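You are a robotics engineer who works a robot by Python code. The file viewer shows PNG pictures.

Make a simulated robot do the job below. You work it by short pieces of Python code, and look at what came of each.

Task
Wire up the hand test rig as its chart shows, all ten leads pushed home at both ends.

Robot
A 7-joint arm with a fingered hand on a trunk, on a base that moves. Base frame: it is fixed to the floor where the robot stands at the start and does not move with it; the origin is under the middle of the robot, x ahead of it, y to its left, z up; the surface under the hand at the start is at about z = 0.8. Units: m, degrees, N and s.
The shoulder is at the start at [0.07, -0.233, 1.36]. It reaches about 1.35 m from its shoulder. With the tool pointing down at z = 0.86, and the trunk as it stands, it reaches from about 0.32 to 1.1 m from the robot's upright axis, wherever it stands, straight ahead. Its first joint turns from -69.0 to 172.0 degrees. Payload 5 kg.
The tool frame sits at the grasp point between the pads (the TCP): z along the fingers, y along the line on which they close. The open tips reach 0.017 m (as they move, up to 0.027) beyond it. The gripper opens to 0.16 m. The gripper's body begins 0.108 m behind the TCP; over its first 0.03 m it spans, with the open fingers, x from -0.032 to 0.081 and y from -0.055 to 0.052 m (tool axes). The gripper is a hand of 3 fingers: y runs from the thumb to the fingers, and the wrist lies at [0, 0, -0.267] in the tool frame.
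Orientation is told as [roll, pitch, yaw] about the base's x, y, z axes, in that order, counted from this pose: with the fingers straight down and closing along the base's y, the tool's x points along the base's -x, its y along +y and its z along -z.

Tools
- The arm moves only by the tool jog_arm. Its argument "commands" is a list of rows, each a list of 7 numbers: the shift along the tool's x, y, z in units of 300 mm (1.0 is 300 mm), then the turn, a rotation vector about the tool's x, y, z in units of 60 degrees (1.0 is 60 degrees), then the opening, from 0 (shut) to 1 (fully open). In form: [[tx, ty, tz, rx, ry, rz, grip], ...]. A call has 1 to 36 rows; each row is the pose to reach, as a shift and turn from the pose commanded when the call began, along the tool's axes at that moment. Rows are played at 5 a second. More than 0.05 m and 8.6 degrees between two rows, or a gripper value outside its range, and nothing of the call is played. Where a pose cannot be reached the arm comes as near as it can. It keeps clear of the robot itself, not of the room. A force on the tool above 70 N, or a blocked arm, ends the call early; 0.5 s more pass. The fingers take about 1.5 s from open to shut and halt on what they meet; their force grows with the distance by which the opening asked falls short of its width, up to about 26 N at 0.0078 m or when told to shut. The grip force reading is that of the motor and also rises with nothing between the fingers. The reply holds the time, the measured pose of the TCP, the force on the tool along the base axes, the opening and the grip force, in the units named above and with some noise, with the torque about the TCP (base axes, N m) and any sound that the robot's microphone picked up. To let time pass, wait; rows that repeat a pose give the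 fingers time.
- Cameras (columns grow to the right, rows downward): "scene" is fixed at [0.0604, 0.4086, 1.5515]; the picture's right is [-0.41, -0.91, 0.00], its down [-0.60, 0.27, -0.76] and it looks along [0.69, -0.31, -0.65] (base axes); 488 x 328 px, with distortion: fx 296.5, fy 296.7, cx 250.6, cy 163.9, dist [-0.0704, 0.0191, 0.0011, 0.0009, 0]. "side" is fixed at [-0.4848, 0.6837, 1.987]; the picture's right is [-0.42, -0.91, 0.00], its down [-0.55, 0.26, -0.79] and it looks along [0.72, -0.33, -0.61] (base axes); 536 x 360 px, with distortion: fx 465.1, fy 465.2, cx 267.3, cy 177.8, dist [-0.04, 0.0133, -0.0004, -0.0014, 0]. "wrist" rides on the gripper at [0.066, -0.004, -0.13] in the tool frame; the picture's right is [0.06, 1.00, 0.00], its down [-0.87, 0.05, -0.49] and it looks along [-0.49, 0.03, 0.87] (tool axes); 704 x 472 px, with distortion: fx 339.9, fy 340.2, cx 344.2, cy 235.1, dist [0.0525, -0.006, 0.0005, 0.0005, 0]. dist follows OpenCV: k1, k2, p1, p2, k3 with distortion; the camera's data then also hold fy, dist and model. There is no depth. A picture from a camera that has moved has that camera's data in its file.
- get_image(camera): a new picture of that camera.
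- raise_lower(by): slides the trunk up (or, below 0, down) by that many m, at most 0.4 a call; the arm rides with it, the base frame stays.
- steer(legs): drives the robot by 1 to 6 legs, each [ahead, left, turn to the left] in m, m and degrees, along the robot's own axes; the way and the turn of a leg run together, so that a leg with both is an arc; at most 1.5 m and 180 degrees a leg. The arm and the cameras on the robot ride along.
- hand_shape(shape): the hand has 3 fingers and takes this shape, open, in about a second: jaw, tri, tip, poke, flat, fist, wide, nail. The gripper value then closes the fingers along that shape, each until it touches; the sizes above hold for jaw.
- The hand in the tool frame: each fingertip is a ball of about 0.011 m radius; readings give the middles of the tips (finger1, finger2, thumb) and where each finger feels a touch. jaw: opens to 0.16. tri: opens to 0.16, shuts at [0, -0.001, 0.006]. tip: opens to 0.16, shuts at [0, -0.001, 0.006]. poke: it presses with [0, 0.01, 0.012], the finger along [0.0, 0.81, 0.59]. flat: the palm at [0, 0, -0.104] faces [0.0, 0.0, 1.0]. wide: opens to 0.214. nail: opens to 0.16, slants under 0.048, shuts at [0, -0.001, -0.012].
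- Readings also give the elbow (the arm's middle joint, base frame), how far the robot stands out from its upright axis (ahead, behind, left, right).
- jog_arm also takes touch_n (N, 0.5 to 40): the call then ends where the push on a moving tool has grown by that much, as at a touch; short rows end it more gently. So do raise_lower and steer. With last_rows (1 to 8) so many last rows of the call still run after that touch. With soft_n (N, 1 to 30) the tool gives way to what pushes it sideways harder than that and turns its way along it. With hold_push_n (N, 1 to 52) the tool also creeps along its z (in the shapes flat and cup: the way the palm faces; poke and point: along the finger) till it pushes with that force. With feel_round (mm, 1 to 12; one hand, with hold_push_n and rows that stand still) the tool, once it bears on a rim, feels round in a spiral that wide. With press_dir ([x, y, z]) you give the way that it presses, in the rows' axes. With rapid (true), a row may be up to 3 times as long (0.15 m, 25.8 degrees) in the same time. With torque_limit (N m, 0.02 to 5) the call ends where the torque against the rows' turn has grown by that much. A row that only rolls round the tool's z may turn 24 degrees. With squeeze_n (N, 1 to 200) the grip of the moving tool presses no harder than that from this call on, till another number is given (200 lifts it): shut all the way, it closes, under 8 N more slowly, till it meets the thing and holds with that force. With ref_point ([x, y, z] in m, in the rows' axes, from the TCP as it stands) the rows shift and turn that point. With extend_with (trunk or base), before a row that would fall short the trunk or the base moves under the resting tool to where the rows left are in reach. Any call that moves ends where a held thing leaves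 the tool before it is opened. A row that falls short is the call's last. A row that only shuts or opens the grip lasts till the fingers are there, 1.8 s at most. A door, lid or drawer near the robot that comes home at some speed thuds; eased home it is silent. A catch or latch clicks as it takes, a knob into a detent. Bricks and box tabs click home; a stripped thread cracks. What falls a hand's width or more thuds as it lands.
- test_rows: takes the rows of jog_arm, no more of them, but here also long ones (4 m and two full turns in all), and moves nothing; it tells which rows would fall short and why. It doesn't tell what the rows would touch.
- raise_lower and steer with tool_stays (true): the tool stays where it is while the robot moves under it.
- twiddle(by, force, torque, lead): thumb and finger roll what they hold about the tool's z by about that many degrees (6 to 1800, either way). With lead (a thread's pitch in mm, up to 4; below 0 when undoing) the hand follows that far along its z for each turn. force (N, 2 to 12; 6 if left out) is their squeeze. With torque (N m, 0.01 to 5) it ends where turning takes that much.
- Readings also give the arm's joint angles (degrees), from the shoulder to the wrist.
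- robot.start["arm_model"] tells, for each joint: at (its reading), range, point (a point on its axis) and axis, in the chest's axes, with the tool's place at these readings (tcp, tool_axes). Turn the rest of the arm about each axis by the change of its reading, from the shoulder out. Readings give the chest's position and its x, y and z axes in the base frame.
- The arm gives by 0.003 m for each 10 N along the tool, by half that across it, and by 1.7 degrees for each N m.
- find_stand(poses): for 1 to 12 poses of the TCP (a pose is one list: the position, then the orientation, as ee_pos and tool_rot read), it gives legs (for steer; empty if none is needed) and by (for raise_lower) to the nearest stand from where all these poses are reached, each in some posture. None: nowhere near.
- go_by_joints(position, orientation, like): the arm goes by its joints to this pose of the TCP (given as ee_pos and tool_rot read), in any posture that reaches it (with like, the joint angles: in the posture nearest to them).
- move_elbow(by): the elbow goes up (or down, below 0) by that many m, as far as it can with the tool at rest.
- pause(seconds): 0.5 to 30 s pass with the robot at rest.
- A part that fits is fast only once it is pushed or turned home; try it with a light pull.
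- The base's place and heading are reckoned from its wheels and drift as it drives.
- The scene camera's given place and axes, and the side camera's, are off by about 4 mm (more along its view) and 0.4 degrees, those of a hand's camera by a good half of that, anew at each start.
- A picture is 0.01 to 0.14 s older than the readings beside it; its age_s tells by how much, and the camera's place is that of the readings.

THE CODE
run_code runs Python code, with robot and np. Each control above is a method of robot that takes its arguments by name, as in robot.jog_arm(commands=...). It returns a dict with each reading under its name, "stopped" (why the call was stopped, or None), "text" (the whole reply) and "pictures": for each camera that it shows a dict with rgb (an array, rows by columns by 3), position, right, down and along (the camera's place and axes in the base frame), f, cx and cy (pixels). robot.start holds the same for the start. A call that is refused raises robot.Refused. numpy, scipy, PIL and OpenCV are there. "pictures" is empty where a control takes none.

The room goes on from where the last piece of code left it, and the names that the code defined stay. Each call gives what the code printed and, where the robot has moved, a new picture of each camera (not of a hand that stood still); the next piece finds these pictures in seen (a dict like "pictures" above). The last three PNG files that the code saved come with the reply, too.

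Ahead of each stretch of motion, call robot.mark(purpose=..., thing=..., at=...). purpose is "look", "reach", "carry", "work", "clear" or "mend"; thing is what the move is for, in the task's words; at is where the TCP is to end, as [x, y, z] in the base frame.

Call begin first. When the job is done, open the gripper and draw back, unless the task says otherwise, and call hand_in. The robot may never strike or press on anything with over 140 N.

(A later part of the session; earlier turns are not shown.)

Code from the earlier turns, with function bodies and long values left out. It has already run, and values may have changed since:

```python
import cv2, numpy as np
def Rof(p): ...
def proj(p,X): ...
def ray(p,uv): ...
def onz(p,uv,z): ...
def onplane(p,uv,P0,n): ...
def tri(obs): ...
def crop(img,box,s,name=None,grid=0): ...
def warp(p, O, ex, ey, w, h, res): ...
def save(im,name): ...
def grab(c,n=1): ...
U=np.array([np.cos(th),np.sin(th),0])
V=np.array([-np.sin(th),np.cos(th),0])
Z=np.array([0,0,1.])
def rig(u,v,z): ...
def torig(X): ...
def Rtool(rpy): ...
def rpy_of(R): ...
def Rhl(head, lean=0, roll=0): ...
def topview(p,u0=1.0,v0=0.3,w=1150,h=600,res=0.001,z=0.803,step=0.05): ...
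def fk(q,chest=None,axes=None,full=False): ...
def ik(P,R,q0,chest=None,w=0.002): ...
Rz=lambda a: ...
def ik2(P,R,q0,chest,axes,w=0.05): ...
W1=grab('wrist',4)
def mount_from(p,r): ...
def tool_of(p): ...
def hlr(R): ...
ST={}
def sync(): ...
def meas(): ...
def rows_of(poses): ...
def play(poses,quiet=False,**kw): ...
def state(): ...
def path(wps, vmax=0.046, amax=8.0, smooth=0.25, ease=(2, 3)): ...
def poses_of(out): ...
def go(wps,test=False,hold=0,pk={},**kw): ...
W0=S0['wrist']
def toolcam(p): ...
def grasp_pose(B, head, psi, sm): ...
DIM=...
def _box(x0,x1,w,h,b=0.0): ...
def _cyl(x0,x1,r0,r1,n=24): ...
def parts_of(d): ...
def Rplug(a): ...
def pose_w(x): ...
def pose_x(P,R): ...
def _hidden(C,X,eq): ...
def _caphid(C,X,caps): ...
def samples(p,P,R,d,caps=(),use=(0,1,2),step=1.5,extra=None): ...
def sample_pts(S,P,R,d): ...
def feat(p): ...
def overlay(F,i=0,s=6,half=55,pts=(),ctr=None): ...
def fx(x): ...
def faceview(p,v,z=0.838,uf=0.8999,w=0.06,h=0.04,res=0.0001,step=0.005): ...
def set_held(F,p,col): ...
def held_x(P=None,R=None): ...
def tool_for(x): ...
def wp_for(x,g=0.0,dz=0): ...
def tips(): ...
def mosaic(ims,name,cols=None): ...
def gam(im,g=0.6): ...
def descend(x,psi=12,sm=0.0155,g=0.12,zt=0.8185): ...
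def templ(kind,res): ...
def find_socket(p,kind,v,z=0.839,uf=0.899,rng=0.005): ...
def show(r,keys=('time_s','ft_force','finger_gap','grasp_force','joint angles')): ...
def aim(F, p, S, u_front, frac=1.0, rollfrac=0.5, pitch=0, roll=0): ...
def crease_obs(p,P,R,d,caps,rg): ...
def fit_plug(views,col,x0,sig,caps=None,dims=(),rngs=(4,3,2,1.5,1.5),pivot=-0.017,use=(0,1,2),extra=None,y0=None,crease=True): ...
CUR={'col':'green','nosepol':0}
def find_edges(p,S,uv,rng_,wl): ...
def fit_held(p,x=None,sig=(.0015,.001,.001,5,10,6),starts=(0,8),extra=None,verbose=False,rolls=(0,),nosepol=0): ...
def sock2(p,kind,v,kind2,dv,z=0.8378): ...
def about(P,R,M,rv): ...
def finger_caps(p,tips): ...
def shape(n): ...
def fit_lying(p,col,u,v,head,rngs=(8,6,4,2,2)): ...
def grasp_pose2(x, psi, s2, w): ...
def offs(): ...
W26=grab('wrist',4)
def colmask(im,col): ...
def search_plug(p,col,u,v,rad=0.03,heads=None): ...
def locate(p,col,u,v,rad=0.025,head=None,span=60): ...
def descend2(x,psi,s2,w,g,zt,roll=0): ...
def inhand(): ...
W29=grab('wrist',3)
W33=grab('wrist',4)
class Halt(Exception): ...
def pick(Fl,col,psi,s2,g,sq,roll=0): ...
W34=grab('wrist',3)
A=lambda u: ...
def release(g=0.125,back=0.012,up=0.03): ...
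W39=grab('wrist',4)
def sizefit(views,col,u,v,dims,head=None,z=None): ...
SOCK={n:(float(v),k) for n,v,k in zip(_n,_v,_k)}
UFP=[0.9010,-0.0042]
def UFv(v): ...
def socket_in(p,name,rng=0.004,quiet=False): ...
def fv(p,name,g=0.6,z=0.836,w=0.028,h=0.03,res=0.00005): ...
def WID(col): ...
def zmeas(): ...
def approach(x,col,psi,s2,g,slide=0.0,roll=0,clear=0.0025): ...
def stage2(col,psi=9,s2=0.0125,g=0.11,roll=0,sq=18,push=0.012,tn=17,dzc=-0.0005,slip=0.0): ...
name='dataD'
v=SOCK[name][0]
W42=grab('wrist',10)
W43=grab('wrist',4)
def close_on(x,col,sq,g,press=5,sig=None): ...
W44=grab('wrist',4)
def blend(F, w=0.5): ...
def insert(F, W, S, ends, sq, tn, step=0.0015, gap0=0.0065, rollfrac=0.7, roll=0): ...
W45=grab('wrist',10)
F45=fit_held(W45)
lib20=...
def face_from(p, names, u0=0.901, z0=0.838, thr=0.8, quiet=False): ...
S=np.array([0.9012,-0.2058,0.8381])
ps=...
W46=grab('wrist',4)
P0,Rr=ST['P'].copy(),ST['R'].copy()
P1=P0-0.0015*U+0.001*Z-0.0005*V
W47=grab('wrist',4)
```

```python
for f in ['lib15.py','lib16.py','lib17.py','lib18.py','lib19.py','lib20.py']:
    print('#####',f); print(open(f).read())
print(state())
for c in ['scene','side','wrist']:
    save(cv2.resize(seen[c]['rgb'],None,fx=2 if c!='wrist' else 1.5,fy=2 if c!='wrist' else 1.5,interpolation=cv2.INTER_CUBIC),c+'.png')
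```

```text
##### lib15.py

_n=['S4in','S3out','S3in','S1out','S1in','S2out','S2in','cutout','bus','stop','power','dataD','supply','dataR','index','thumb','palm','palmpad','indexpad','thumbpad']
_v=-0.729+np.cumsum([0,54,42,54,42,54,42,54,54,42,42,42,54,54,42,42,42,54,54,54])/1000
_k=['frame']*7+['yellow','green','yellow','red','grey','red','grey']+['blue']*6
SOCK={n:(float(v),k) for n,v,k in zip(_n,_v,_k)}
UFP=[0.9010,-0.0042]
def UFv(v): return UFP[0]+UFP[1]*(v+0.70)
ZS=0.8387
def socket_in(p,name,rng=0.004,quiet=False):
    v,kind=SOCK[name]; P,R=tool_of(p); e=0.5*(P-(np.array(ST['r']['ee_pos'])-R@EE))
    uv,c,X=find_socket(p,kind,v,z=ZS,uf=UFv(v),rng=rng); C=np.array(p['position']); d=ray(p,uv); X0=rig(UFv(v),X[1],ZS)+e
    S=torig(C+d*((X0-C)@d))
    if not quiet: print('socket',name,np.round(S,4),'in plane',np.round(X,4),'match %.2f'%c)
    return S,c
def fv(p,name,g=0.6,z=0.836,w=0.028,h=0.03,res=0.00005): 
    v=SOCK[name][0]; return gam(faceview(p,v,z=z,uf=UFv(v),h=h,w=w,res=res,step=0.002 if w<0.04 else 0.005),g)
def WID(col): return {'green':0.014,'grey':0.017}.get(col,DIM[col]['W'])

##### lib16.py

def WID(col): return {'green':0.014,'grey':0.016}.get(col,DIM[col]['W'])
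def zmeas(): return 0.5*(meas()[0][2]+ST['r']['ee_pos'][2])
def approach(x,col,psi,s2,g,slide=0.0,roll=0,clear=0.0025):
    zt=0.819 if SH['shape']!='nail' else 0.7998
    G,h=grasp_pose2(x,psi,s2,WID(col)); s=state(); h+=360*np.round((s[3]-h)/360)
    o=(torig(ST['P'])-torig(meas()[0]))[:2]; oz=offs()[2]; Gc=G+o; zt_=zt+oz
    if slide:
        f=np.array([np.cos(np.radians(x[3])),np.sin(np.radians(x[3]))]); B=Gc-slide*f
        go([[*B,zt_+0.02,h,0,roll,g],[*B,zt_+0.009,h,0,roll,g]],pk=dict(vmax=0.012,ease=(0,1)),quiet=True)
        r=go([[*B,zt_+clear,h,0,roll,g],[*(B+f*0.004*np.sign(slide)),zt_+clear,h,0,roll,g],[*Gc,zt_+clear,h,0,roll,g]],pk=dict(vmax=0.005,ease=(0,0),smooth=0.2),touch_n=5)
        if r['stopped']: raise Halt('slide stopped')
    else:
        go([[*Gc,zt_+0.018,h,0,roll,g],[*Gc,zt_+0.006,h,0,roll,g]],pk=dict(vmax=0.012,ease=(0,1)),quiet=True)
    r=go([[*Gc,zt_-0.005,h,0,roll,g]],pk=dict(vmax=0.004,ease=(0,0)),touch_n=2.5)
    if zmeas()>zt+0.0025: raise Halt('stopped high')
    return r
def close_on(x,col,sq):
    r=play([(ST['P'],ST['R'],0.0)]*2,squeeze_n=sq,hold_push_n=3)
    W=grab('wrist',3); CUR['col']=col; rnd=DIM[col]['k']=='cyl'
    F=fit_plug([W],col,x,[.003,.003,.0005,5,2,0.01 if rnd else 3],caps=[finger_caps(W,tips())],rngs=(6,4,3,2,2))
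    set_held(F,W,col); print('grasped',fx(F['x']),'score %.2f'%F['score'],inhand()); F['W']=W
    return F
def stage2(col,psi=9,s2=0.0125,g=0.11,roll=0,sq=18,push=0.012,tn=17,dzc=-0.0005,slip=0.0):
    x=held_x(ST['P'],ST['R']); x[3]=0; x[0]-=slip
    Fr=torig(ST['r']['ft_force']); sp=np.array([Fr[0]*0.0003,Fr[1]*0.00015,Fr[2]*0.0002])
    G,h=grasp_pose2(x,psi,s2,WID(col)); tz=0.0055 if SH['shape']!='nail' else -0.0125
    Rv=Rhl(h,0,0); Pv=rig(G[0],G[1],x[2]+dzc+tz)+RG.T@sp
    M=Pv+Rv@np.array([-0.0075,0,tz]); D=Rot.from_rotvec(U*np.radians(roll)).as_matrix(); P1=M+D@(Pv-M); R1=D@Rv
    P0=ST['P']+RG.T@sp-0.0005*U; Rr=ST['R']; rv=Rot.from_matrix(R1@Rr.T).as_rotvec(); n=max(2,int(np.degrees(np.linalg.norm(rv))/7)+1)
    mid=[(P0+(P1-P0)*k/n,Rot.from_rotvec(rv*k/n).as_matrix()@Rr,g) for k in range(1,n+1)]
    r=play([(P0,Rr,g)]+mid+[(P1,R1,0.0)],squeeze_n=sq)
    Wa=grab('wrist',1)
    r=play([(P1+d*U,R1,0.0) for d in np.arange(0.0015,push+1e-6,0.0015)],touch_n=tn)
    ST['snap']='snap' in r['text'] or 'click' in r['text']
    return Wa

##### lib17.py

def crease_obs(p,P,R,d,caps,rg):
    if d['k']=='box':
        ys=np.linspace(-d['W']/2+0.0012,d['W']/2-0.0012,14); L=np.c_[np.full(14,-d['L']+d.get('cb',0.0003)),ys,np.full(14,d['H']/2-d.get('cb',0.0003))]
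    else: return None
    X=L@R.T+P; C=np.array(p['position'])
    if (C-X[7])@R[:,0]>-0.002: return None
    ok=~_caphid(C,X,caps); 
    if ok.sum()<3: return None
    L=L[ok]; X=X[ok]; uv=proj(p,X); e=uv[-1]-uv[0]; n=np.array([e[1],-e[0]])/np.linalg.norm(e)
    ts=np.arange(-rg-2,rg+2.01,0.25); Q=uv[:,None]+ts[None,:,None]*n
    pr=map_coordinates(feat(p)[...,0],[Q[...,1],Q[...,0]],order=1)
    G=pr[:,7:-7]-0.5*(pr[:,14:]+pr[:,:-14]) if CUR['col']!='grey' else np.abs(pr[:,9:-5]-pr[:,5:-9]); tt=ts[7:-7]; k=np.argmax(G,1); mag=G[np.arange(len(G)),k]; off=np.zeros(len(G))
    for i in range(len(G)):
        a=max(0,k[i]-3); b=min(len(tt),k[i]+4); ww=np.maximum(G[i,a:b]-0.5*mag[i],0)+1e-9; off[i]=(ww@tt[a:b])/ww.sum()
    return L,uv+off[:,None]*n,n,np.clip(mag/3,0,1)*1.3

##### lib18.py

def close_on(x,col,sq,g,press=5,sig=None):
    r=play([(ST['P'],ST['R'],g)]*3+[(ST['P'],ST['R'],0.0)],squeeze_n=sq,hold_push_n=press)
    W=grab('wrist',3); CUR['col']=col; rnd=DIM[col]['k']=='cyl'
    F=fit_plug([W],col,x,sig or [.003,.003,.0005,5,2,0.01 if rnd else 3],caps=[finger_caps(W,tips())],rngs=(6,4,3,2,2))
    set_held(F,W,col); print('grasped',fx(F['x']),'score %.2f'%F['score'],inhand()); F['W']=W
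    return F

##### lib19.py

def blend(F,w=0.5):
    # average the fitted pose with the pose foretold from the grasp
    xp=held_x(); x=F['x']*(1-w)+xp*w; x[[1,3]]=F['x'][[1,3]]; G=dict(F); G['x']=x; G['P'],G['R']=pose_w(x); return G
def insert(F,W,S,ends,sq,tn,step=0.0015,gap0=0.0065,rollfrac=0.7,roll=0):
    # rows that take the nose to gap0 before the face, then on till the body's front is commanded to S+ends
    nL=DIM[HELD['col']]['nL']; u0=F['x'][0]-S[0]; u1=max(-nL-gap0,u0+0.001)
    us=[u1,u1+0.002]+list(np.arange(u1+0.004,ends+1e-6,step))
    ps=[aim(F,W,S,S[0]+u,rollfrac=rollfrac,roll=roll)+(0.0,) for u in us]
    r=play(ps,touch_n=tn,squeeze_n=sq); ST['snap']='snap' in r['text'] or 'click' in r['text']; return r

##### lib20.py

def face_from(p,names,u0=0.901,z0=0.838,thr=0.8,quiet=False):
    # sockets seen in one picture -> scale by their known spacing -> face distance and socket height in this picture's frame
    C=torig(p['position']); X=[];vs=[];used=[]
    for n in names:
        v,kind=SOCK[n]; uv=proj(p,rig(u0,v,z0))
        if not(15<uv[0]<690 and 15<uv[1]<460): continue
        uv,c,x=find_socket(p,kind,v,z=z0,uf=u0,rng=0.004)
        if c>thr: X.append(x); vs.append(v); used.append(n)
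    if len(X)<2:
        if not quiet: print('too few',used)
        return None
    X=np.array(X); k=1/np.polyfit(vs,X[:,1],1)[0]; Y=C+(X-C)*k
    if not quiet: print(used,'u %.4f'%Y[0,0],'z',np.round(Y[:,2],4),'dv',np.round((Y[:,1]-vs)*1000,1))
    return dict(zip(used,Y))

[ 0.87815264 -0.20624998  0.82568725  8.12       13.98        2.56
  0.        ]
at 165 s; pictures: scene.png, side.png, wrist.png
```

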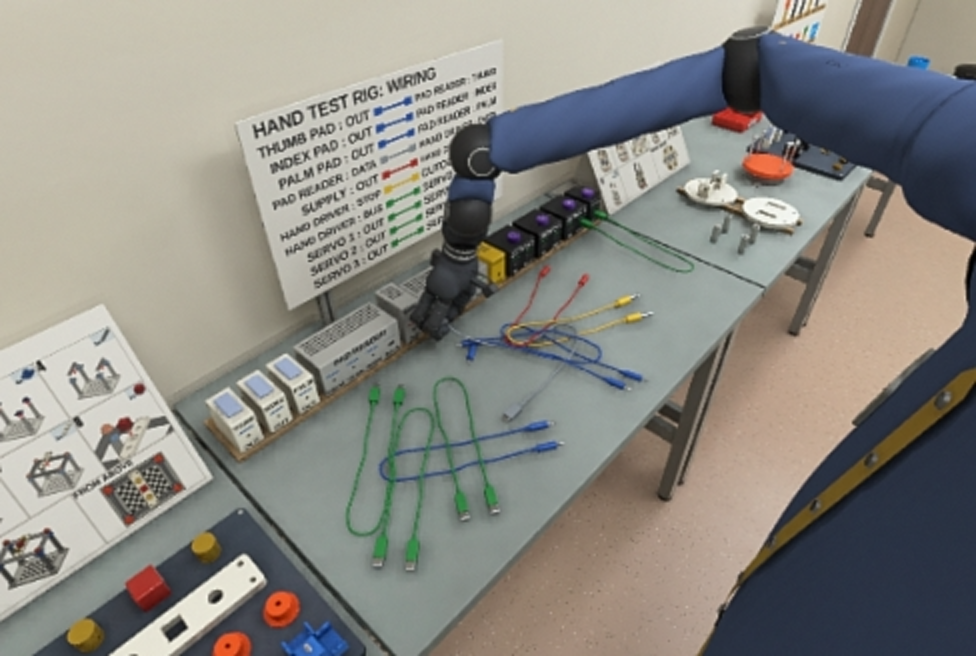

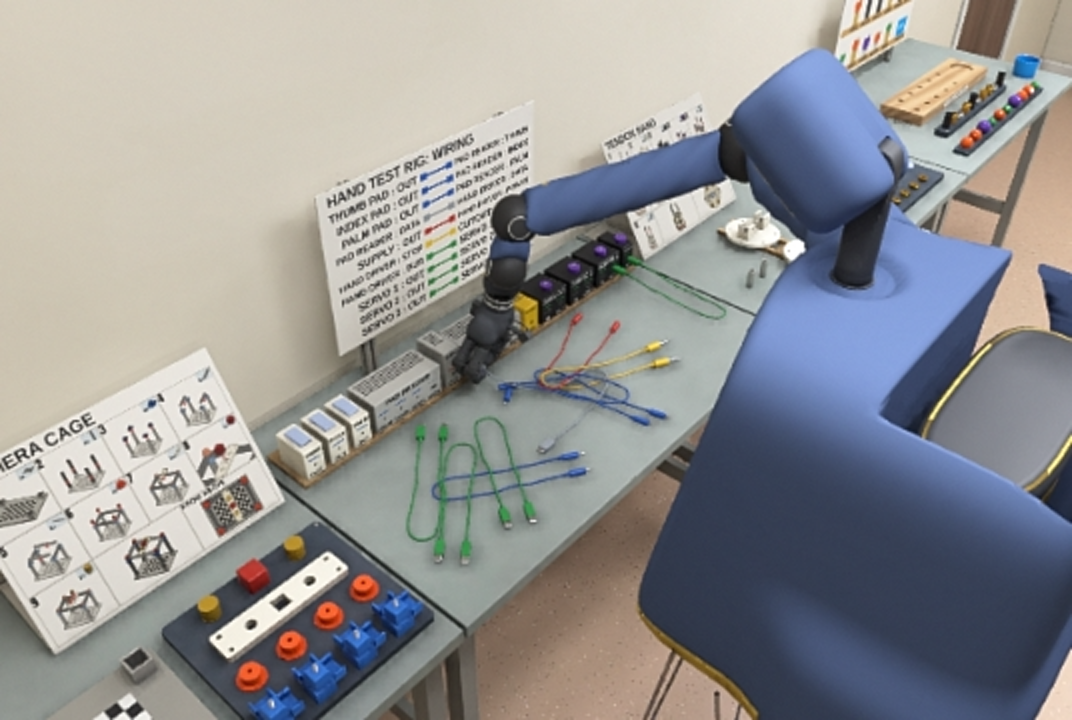

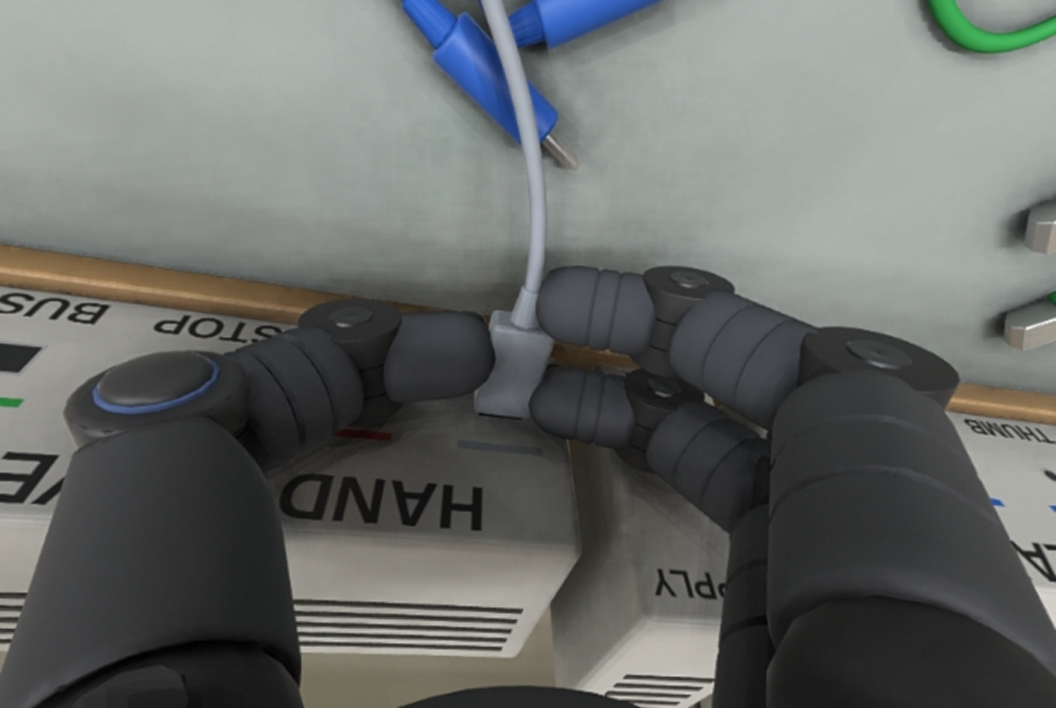

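```python
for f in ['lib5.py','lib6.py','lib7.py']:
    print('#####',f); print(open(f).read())
print(DIM); print(ST['r']['text'])
W=grab('wrist',4)
a=gam(crop(W['rgb'],(290,190,400,310),8),0.6)
save(a,'a.png')
```

```text
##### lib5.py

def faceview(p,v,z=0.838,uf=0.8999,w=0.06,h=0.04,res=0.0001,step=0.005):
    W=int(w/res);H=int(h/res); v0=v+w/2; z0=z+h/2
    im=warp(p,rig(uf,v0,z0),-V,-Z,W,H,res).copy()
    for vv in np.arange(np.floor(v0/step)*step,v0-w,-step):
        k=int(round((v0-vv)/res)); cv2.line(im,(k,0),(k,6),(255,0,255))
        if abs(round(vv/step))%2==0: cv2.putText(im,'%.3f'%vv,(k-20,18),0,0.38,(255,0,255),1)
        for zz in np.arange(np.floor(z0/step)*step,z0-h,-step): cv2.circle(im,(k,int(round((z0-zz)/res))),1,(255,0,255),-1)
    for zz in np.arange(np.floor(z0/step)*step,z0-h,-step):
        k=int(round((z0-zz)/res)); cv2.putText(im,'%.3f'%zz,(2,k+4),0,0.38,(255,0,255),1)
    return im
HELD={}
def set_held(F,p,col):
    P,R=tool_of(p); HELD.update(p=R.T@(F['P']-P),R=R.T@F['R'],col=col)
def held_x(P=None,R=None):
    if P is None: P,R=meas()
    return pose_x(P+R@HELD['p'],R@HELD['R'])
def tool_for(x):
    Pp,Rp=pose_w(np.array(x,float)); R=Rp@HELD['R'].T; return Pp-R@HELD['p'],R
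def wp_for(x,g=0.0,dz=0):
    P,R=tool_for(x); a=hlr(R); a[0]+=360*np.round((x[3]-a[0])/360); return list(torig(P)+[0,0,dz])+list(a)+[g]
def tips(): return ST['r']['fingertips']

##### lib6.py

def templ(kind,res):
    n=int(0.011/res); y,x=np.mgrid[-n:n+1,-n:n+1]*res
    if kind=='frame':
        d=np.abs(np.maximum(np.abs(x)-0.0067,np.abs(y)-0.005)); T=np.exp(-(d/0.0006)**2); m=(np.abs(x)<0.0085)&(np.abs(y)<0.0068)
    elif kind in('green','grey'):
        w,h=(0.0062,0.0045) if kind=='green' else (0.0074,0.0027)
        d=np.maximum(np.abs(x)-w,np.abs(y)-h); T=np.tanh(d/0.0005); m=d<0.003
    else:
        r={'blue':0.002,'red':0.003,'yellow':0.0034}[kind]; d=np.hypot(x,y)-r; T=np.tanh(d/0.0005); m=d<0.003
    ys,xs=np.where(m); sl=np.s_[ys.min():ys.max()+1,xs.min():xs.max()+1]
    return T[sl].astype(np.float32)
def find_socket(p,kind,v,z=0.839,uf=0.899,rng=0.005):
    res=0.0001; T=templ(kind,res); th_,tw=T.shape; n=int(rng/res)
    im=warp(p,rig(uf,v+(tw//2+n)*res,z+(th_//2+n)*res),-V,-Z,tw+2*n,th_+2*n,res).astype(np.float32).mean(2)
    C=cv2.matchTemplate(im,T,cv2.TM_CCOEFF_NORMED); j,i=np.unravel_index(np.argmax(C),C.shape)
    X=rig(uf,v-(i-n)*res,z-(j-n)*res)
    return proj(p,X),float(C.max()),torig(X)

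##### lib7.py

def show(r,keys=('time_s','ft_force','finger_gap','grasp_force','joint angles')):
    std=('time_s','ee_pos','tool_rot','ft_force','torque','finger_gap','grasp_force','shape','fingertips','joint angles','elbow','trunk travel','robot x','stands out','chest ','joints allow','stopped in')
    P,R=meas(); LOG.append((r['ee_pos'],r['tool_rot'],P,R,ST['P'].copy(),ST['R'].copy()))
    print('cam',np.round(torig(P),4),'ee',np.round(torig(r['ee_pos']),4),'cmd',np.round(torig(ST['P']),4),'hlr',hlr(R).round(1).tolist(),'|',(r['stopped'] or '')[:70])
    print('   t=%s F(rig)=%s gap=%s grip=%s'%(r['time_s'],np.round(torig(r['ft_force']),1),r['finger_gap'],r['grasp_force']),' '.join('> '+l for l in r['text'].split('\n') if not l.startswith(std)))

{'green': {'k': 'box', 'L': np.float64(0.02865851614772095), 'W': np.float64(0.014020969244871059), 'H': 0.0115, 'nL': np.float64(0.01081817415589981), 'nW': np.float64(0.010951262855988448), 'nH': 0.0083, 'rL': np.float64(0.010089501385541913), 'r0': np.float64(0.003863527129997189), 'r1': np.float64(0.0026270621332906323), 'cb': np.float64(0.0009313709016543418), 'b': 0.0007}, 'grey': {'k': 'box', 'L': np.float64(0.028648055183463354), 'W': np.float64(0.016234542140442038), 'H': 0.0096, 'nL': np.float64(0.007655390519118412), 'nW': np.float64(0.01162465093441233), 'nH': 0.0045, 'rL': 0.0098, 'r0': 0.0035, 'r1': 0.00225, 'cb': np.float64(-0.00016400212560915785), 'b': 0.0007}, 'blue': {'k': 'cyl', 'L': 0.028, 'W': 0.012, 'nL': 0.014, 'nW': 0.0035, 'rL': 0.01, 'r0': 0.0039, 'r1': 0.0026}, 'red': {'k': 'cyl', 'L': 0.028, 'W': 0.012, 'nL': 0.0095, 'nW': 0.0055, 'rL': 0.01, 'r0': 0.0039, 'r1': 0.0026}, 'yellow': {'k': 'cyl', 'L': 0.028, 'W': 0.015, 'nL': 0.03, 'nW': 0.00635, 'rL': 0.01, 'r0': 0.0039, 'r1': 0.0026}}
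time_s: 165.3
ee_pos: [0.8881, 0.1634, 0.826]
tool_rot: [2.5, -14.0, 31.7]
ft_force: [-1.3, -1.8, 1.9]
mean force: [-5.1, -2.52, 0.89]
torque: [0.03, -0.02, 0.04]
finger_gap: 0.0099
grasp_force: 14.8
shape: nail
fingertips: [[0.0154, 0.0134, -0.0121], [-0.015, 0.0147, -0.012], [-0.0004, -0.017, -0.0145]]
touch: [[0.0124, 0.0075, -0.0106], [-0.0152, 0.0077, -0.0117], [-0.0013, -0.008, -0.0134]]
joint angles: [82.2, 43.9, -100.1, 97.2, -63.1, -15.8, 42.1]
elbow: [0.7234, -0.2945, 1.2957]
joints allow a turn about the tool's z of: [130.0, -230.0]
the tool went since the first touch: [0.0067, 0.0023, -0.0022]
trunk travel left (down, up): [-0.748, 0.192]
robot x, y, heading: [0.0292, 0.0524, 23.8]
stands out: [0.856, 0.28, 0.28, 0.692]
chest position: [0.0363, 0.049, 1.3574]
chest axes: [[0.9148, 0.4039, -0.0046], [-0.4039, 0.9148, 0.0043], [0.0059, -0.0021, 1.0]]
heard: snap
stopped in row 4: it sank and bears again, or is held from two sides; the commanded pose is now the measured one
at 165 s; pictures: a.png
```

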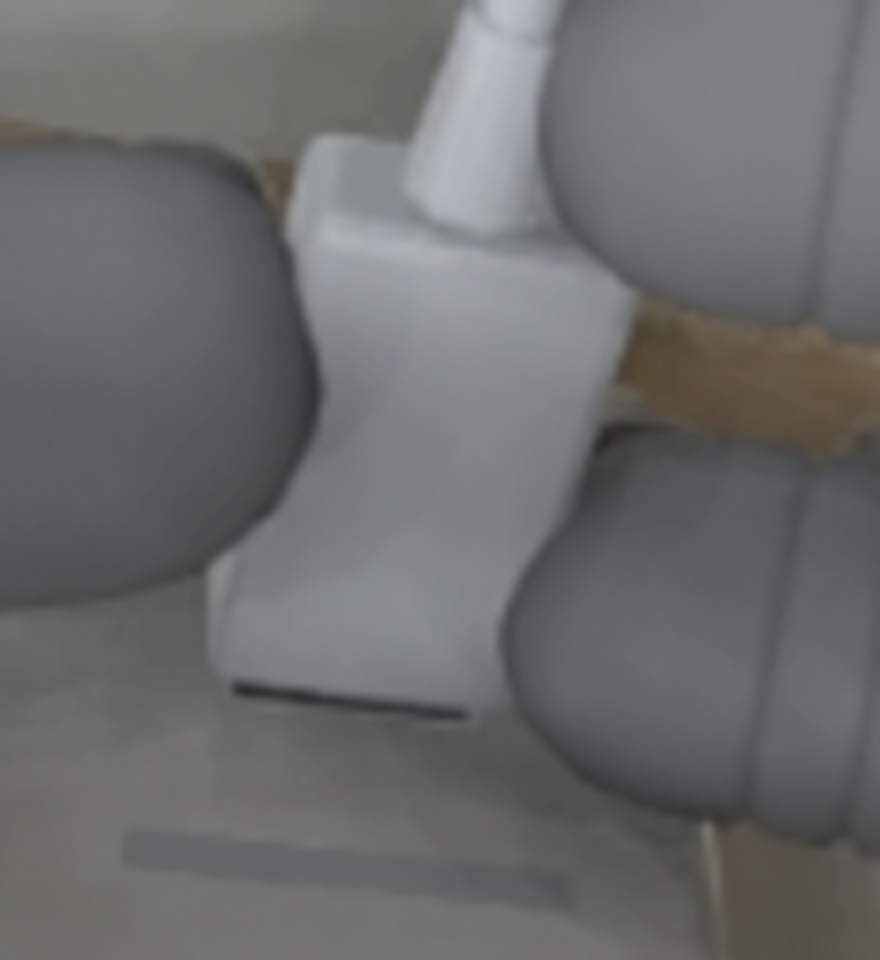

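```python
CUR['col']='grey'
P,R=tool_of(W); print('cam',torig(W['position']))
for x0 in ([0.899,-0.207,0.8378,0,0,0],[0.896,-0.207,0.8378,0,-4,0]):
    F=fit_plug([W],'grey',x0,[.003,.002,.002,4,6,4],caps=[finger_caps(W,tips())],rngs=(6,4,3,2,2),use=(0,2)); print(fx(F['x']),F['score'],F['n'])
print(face_from(W,['bus','stop','power','supply','dataR','index','thumb'],thr=0.6))
mosaic([overlay(F),fv(W,'dataD',w=0.04,h=0.033,res=0.00005,z=0.838)],'a.png',2)
```

```text
cam [ 0.78512142 -0.22940981  0.9357    ]
[0.8976, -0.2069, 0.8368, 2.8, -5.6, 0.4] 0.44721173801599656 76
[0.8949, -0.2073, 0.8393, 2.1, -1.2, 0.8] 0.5912860538761487 76
too few []
None
at 165 s; pictures: a.png
```

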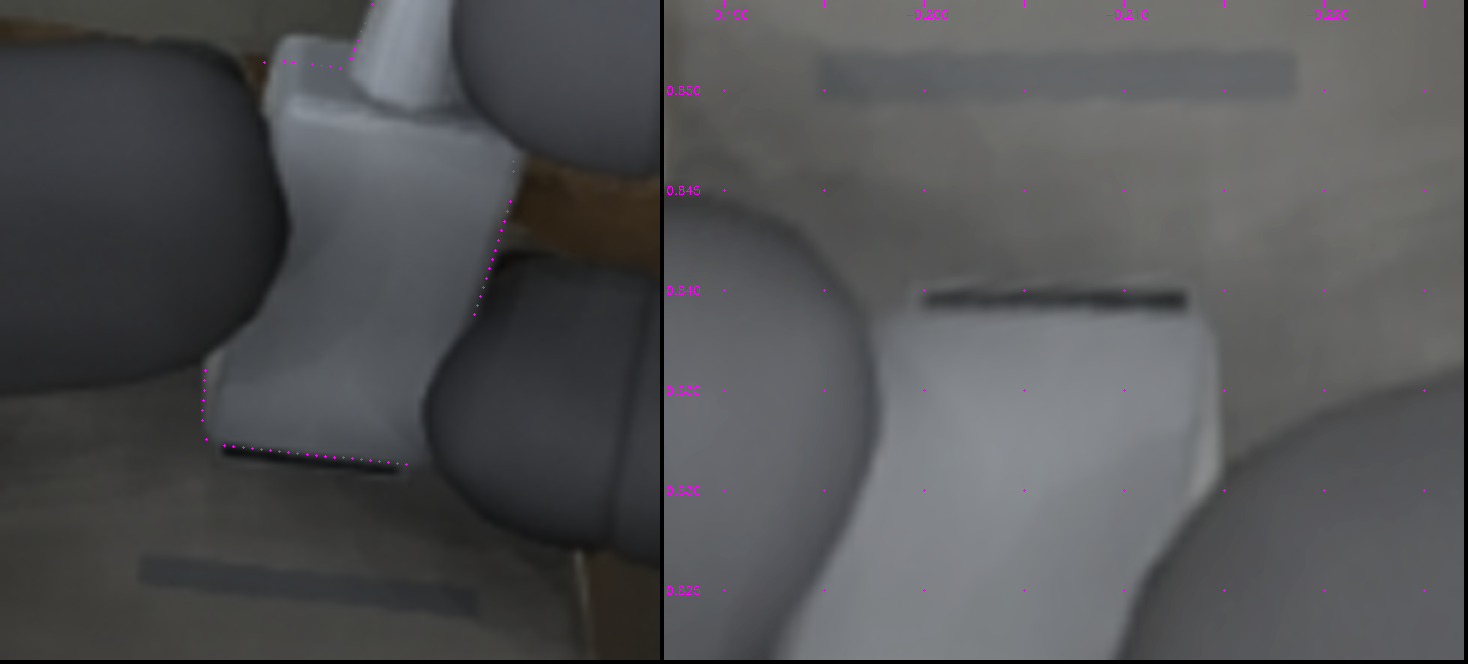

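```python
robot.mark(purpose='work',thing='grey lead plug into HAND DRIVER DATA',at=[float(a) for a in ST['P']+0.003*U])
P0,Rr=ST['P'].copy(),ST['R'].copy()
r=play([(P0+d*U,Rr,0.0) for d in (0.001,0.002,0.003,0.004,0.005,0.006)],touch_n=17,squeeze_n=22)
print(r['touch'],r['fingertips'])
W2=grab('wrist',4)
F=fit_plug([W2],'grey',[0.8965,-0.207,0.8378,2,-2,0],[.003,.002,.0003,4,6,4],caps=[finger_caps(W2,tips())],rngs=(6,4,3,2,2),use=(0,2)); print(fx(F['x']),F['score'],F['n'])
mosaic([overlay(F),fv(W2,'dataD',w=0.04,h=0.033,res=0.00005,z=0.838)],'a.png',2)
```

```text
cam [ 0.8794 -0.206   0.827 ] ee [ 0.8794 -0.2059  0.8261] cmd [ 0.8794 -0.206   0.827 ] hlr [8.3, 13.9, 2.6] | stopped in row 6: the force on the tool changed by as much as was aske
   t=167.6 F(rig)=[-3.8 -0.3  1.2] gap=0.0092 grip=22.2 > touch: [[0.0128, 0.0074, -0.0108], [-0.016, 0.0085, -0.0116], [-0.0017, -0.0082, -0.0127]]
[[0.0128, 0.0074, -0.0108], [-0.016, 0.0085, -0.0116], [-0.0017, -0.0082, -0.0127]] [[0.0154, 0.0134, -0.0121], [-0.015, 0.0147, -0.012], [-0.0004, -0.017, -0.0145]]
[0.8963, -0.2068, 0.8415, -0.1, 10.4, -0.6] 0.7259638244543634 74
at 168 s; pictures: scene, wrist, side, a.png
```

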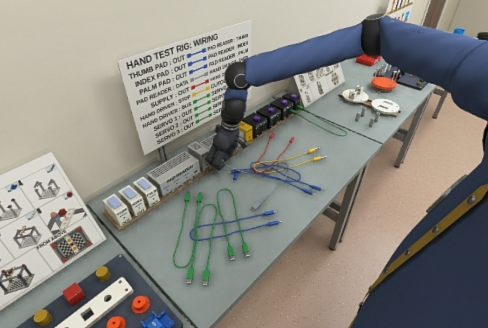

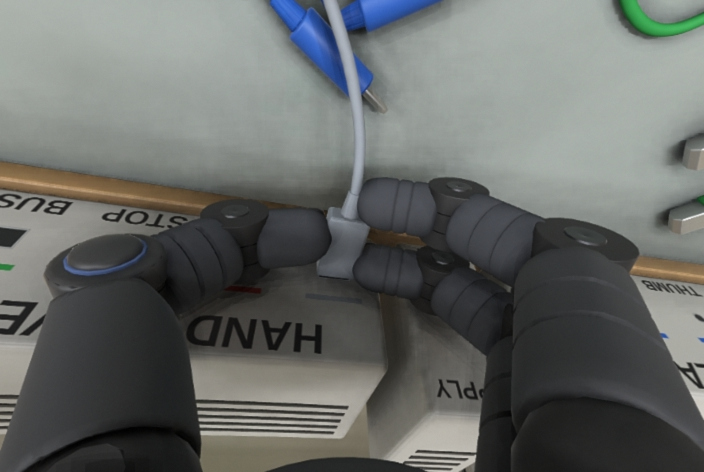

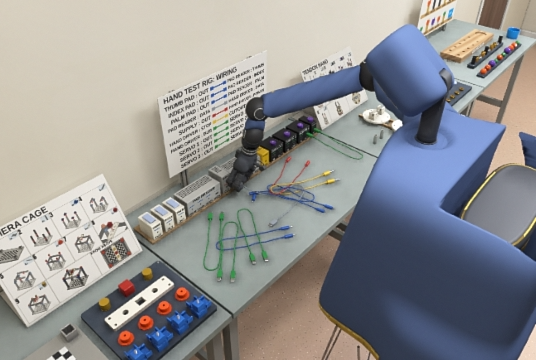

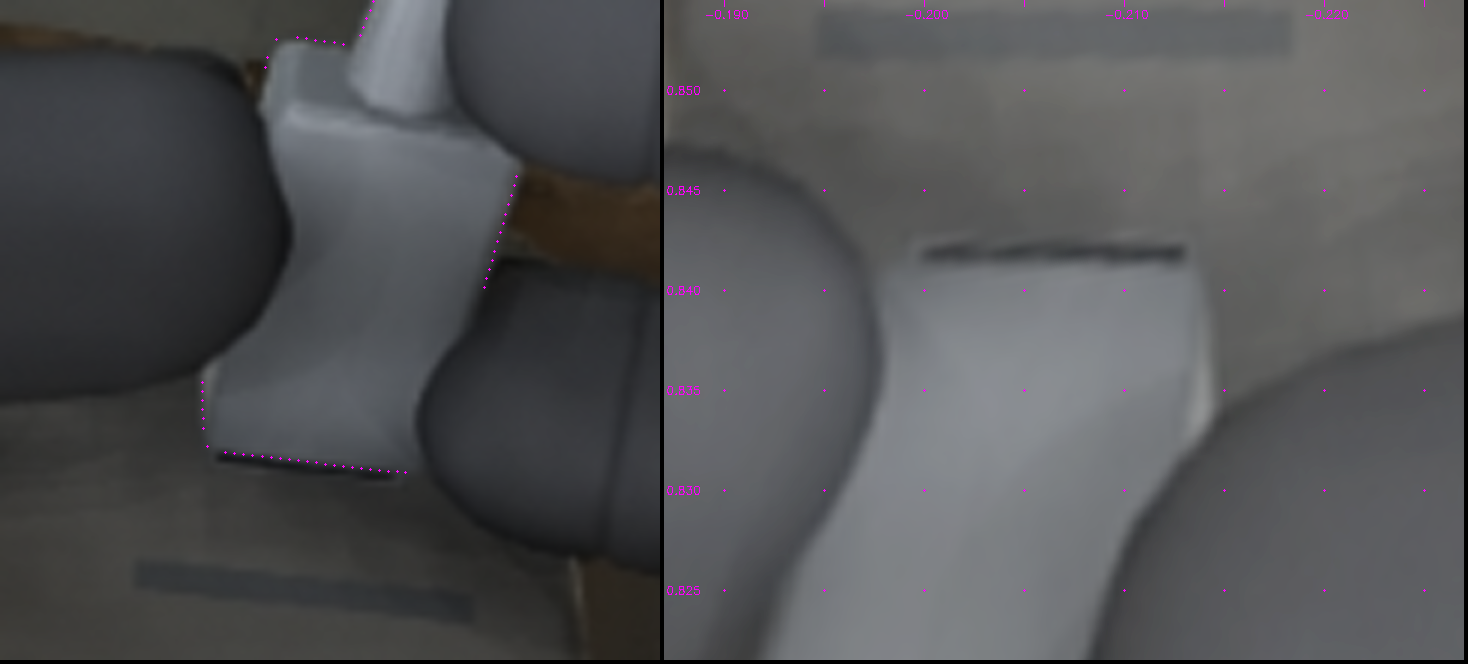

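```python
robot.mark(purpose='clear',thing='grey lead plug in HAND DRIVER DATA',at=[float(a) for a in ST['P']-0.02*U+0.04*Z])
r=release(g=0.14,back=0.02,up=0.04)
W3=grab('wrist',4); Sc=grab('scene',4)
CUR['col']='grey'
F=fit_plug([W3],'grey',[0.8965,-0.207,0.8378,0,0,0],[.003,.002,.002,4,6,4],caps=[finger_caps(W3,tips())],rngs=(6,4,3,2,2),use=(0,2)); print(fx(F['x']),F['score'],F['n'])
print(face_from(W3,['bus','stop','power','supply','dataR','index','thumb'],thr=0.6))
mosaic([overlay(F),fv(W3,'dataD',w=0.04,h=0.033,res=0.00005,z=0.838)],'a.png',2)
save(topview(Sc,0.93,0.25,1000,500,0.001),'b.png')
```

```text
cam [ 0.8593 -0.2068  0.8661] ee [ 0.8593 -0.2045  0.8646] cmd [ 0.8583 -0.206   0.867 ] hlr [8.2, 13.8, 2.5] | 
   t=169.0 F(rig)=[-0.9  0.2 -0.8] gap=0.0232 grip=0.0 
[0.8964, -0.2081, 0.8411, -0.2, 6.0, -1.5] 0.7212996222404645 103
['bus', 'stop'] u 0.9036 z [0.8362 0.8356] dv [-2. -2.]
{'bus': array([ 0.90360941, -0.33499893,  0.83623204]), 'stop': array([ 0.90360941, -0.29299893,  0.83562039])}
at 169 s; pictures: scene, wrist, side, a.png, b.png
```

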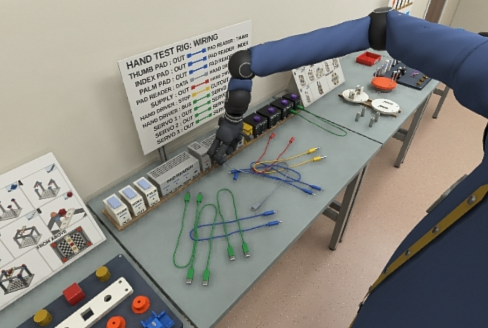

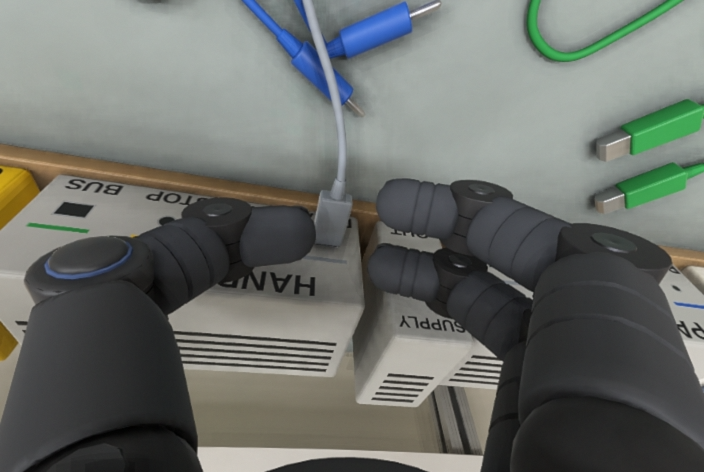

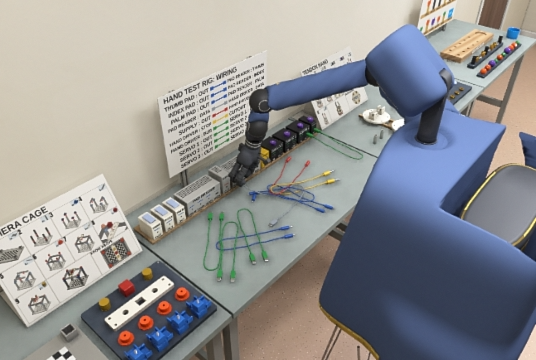

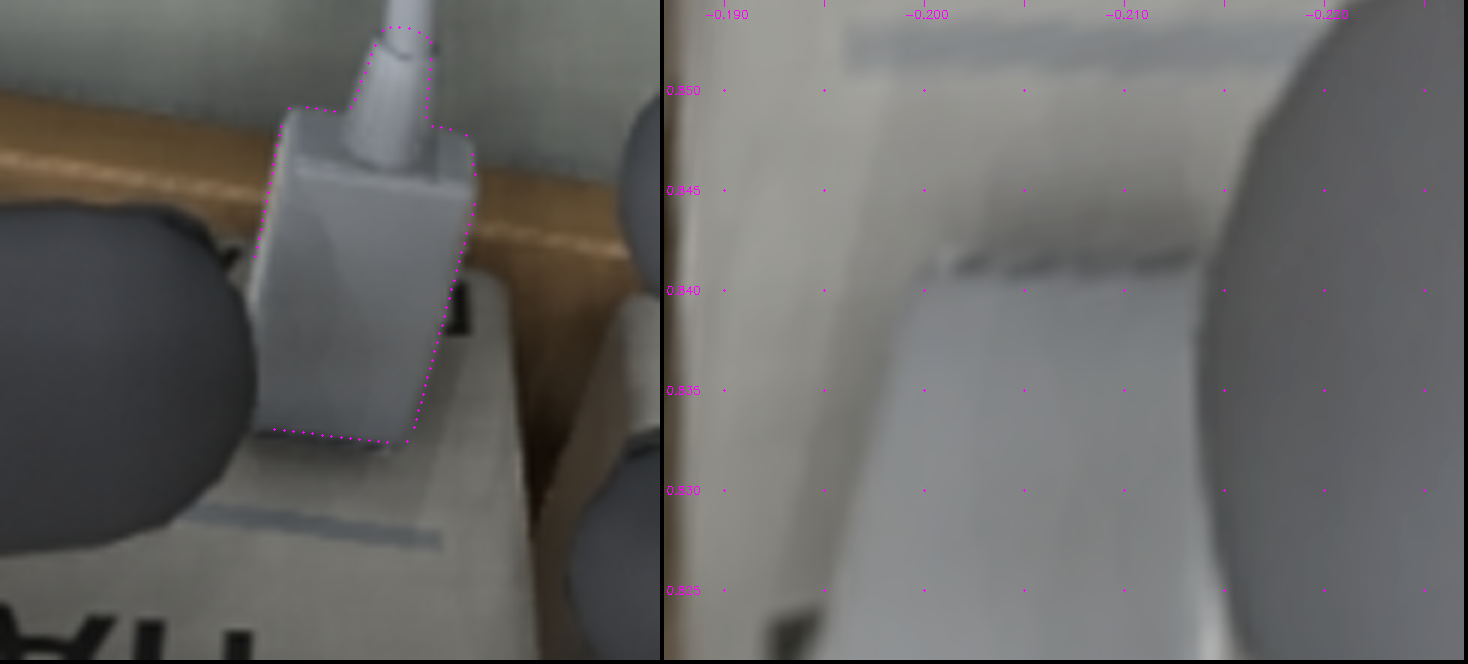

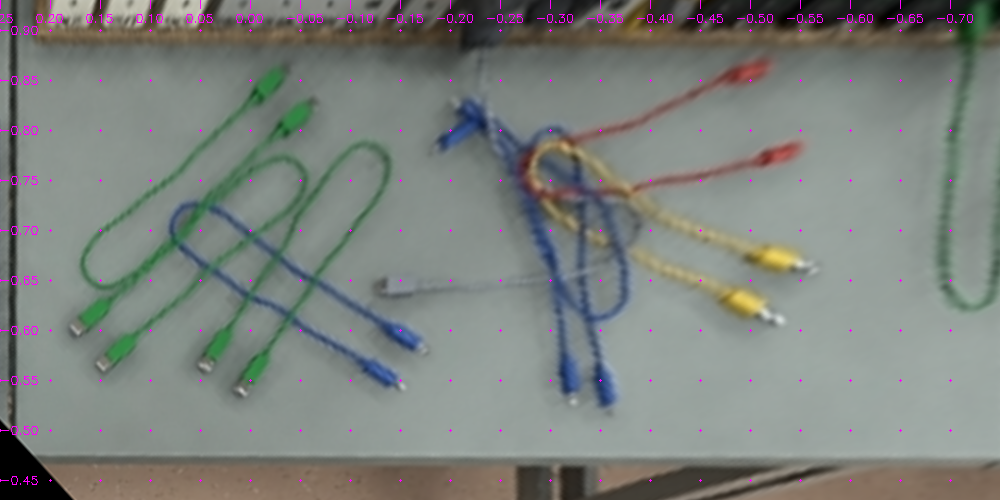

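```python
G,h=grasp_pose2([0.645,-0.135,0,88],8,0.0125,0.016)
robot.mark(purpose='reach',thing='second plug of the grey lead',at=[float(a) for a in rig(G[0],G[1],0.80)])
r=go([[0.80,-0.195,0.875,35,8,1,0.14],[G[0]+0.003,G[1],0.848,h,0,0,0.14]])
W=grab('wrist',4)
Fl=locate(W,'grey',0.645,-0.145,0.025,88,30)
save(overlay(Fl),'a.png'); save(topview(W,0.72,-0.07,800,750,0.0002,z=0.808,step=0.01),'b.png')
```

```text
cam [ 0.6498 -0.1596  0.8459] ee [ 0.6503 -0.1603  0.8462] cmd [ 0.6481 -0.1601  0.848 ] hlr [95.8, -0.5, -0.2] | 
   t=172.1 F(rig)=[0.  0.8 0.7] gap=0.0226 grip=0.0 
search [ 1.033  0.646 -0.132 93.   ]
lying [0.6478, -0.1328, 0.8059, 91.1, 0.9, 0.2] score 0.71 n 144
at 172 s; pictures: scene, wrist, side, a.png, b.png
```

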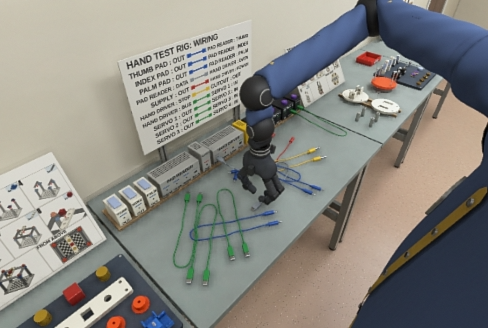

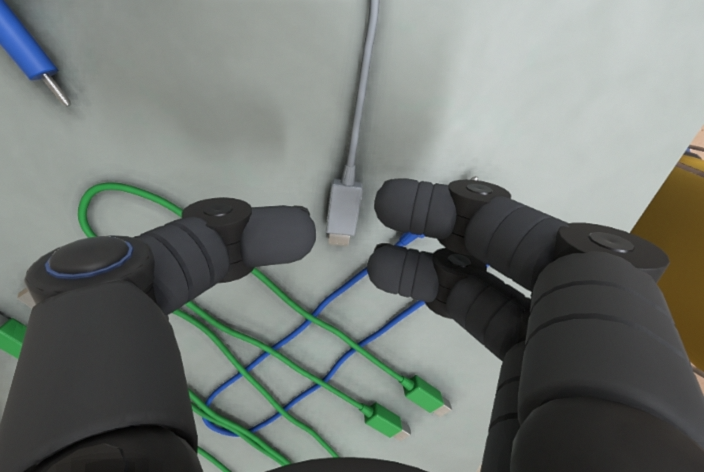

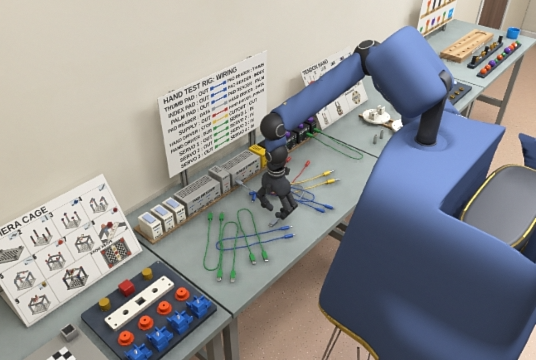

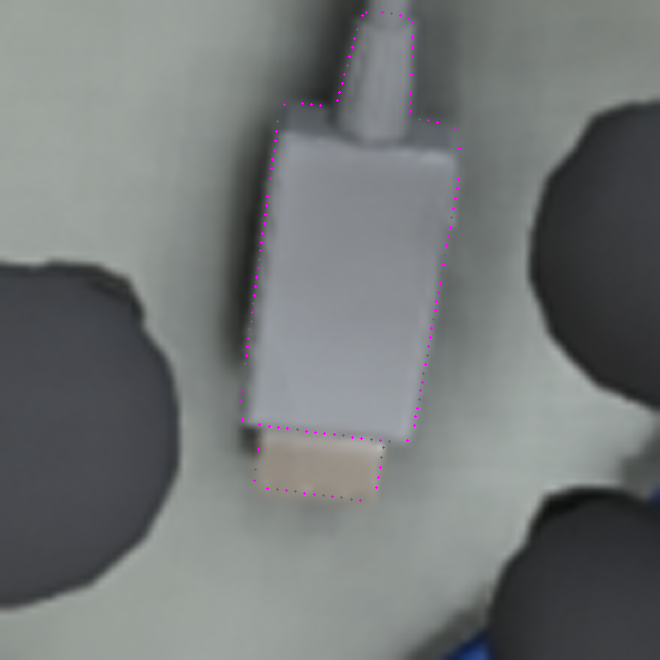

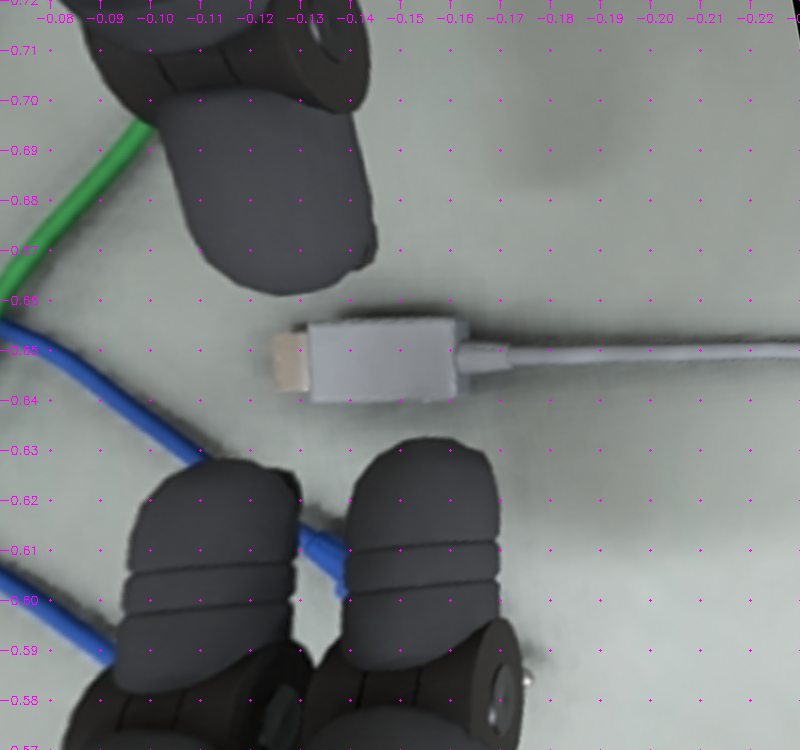

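```python
x=Fl['x']; G,h=grasp_pose2(x,8,0.017,0.016); o=offs(); print(G,h,o)
zt=0.7998+o[2]; G=G+o[:2]; g=0.14
r=go([[G[0]+0.002,G[1],zt+0.022,h,0,0,g],[G[0]+0.002,G[1],zt+0.012,h,0,0,g]],pk=dict(vmax=0.012,ease=(0,1)),quiet=True)
r=go([[G[0]+0.003,G[1],zt+0.0075,h,0,0,g],[G[0]+0.015,G[1],zt+0.007,h-3,0,0,g],[G[0]+0.022,G[1],zt+0.0035,h-5,0,0,g]],pk=dict(vmax=0.004,ease=(0,0)),touch_n=3)
W=grab('wrist',4)
Fl=locate(W,'grey',0.663,-0.145,0.02,85,30)
save(overlay(Fl),'a.png'); save(topview(W,0.72,-0.07,800,750,0.0002,z=0.808,step=0.01),'b.png')
```

```text
[ 0.64932666 -0.16236814] 99.11311661174886 [-0.00223183  0.0004467   0.00184774]
cam [ 0.6714 -0.1617  0.8029] ee [ 0.6716 -0.1602  0.8035] cmd [ 0.6691 -0.1619  0.8051] hlr [93.9, -0.2, -0.1] | 
   t=175.0 F(rig)=[-0.2  0.2  0.5] gap=0.0229 grip=0.0 
search [ 0.894  0.668 -0.132 85.   ]
lying [0.6687, -0.134, 0.8056, 82.3, 0.1, 0.0] score 0.63 n 154
at 175 s; pictures: scene, wrist, side, a.png, b.png
```

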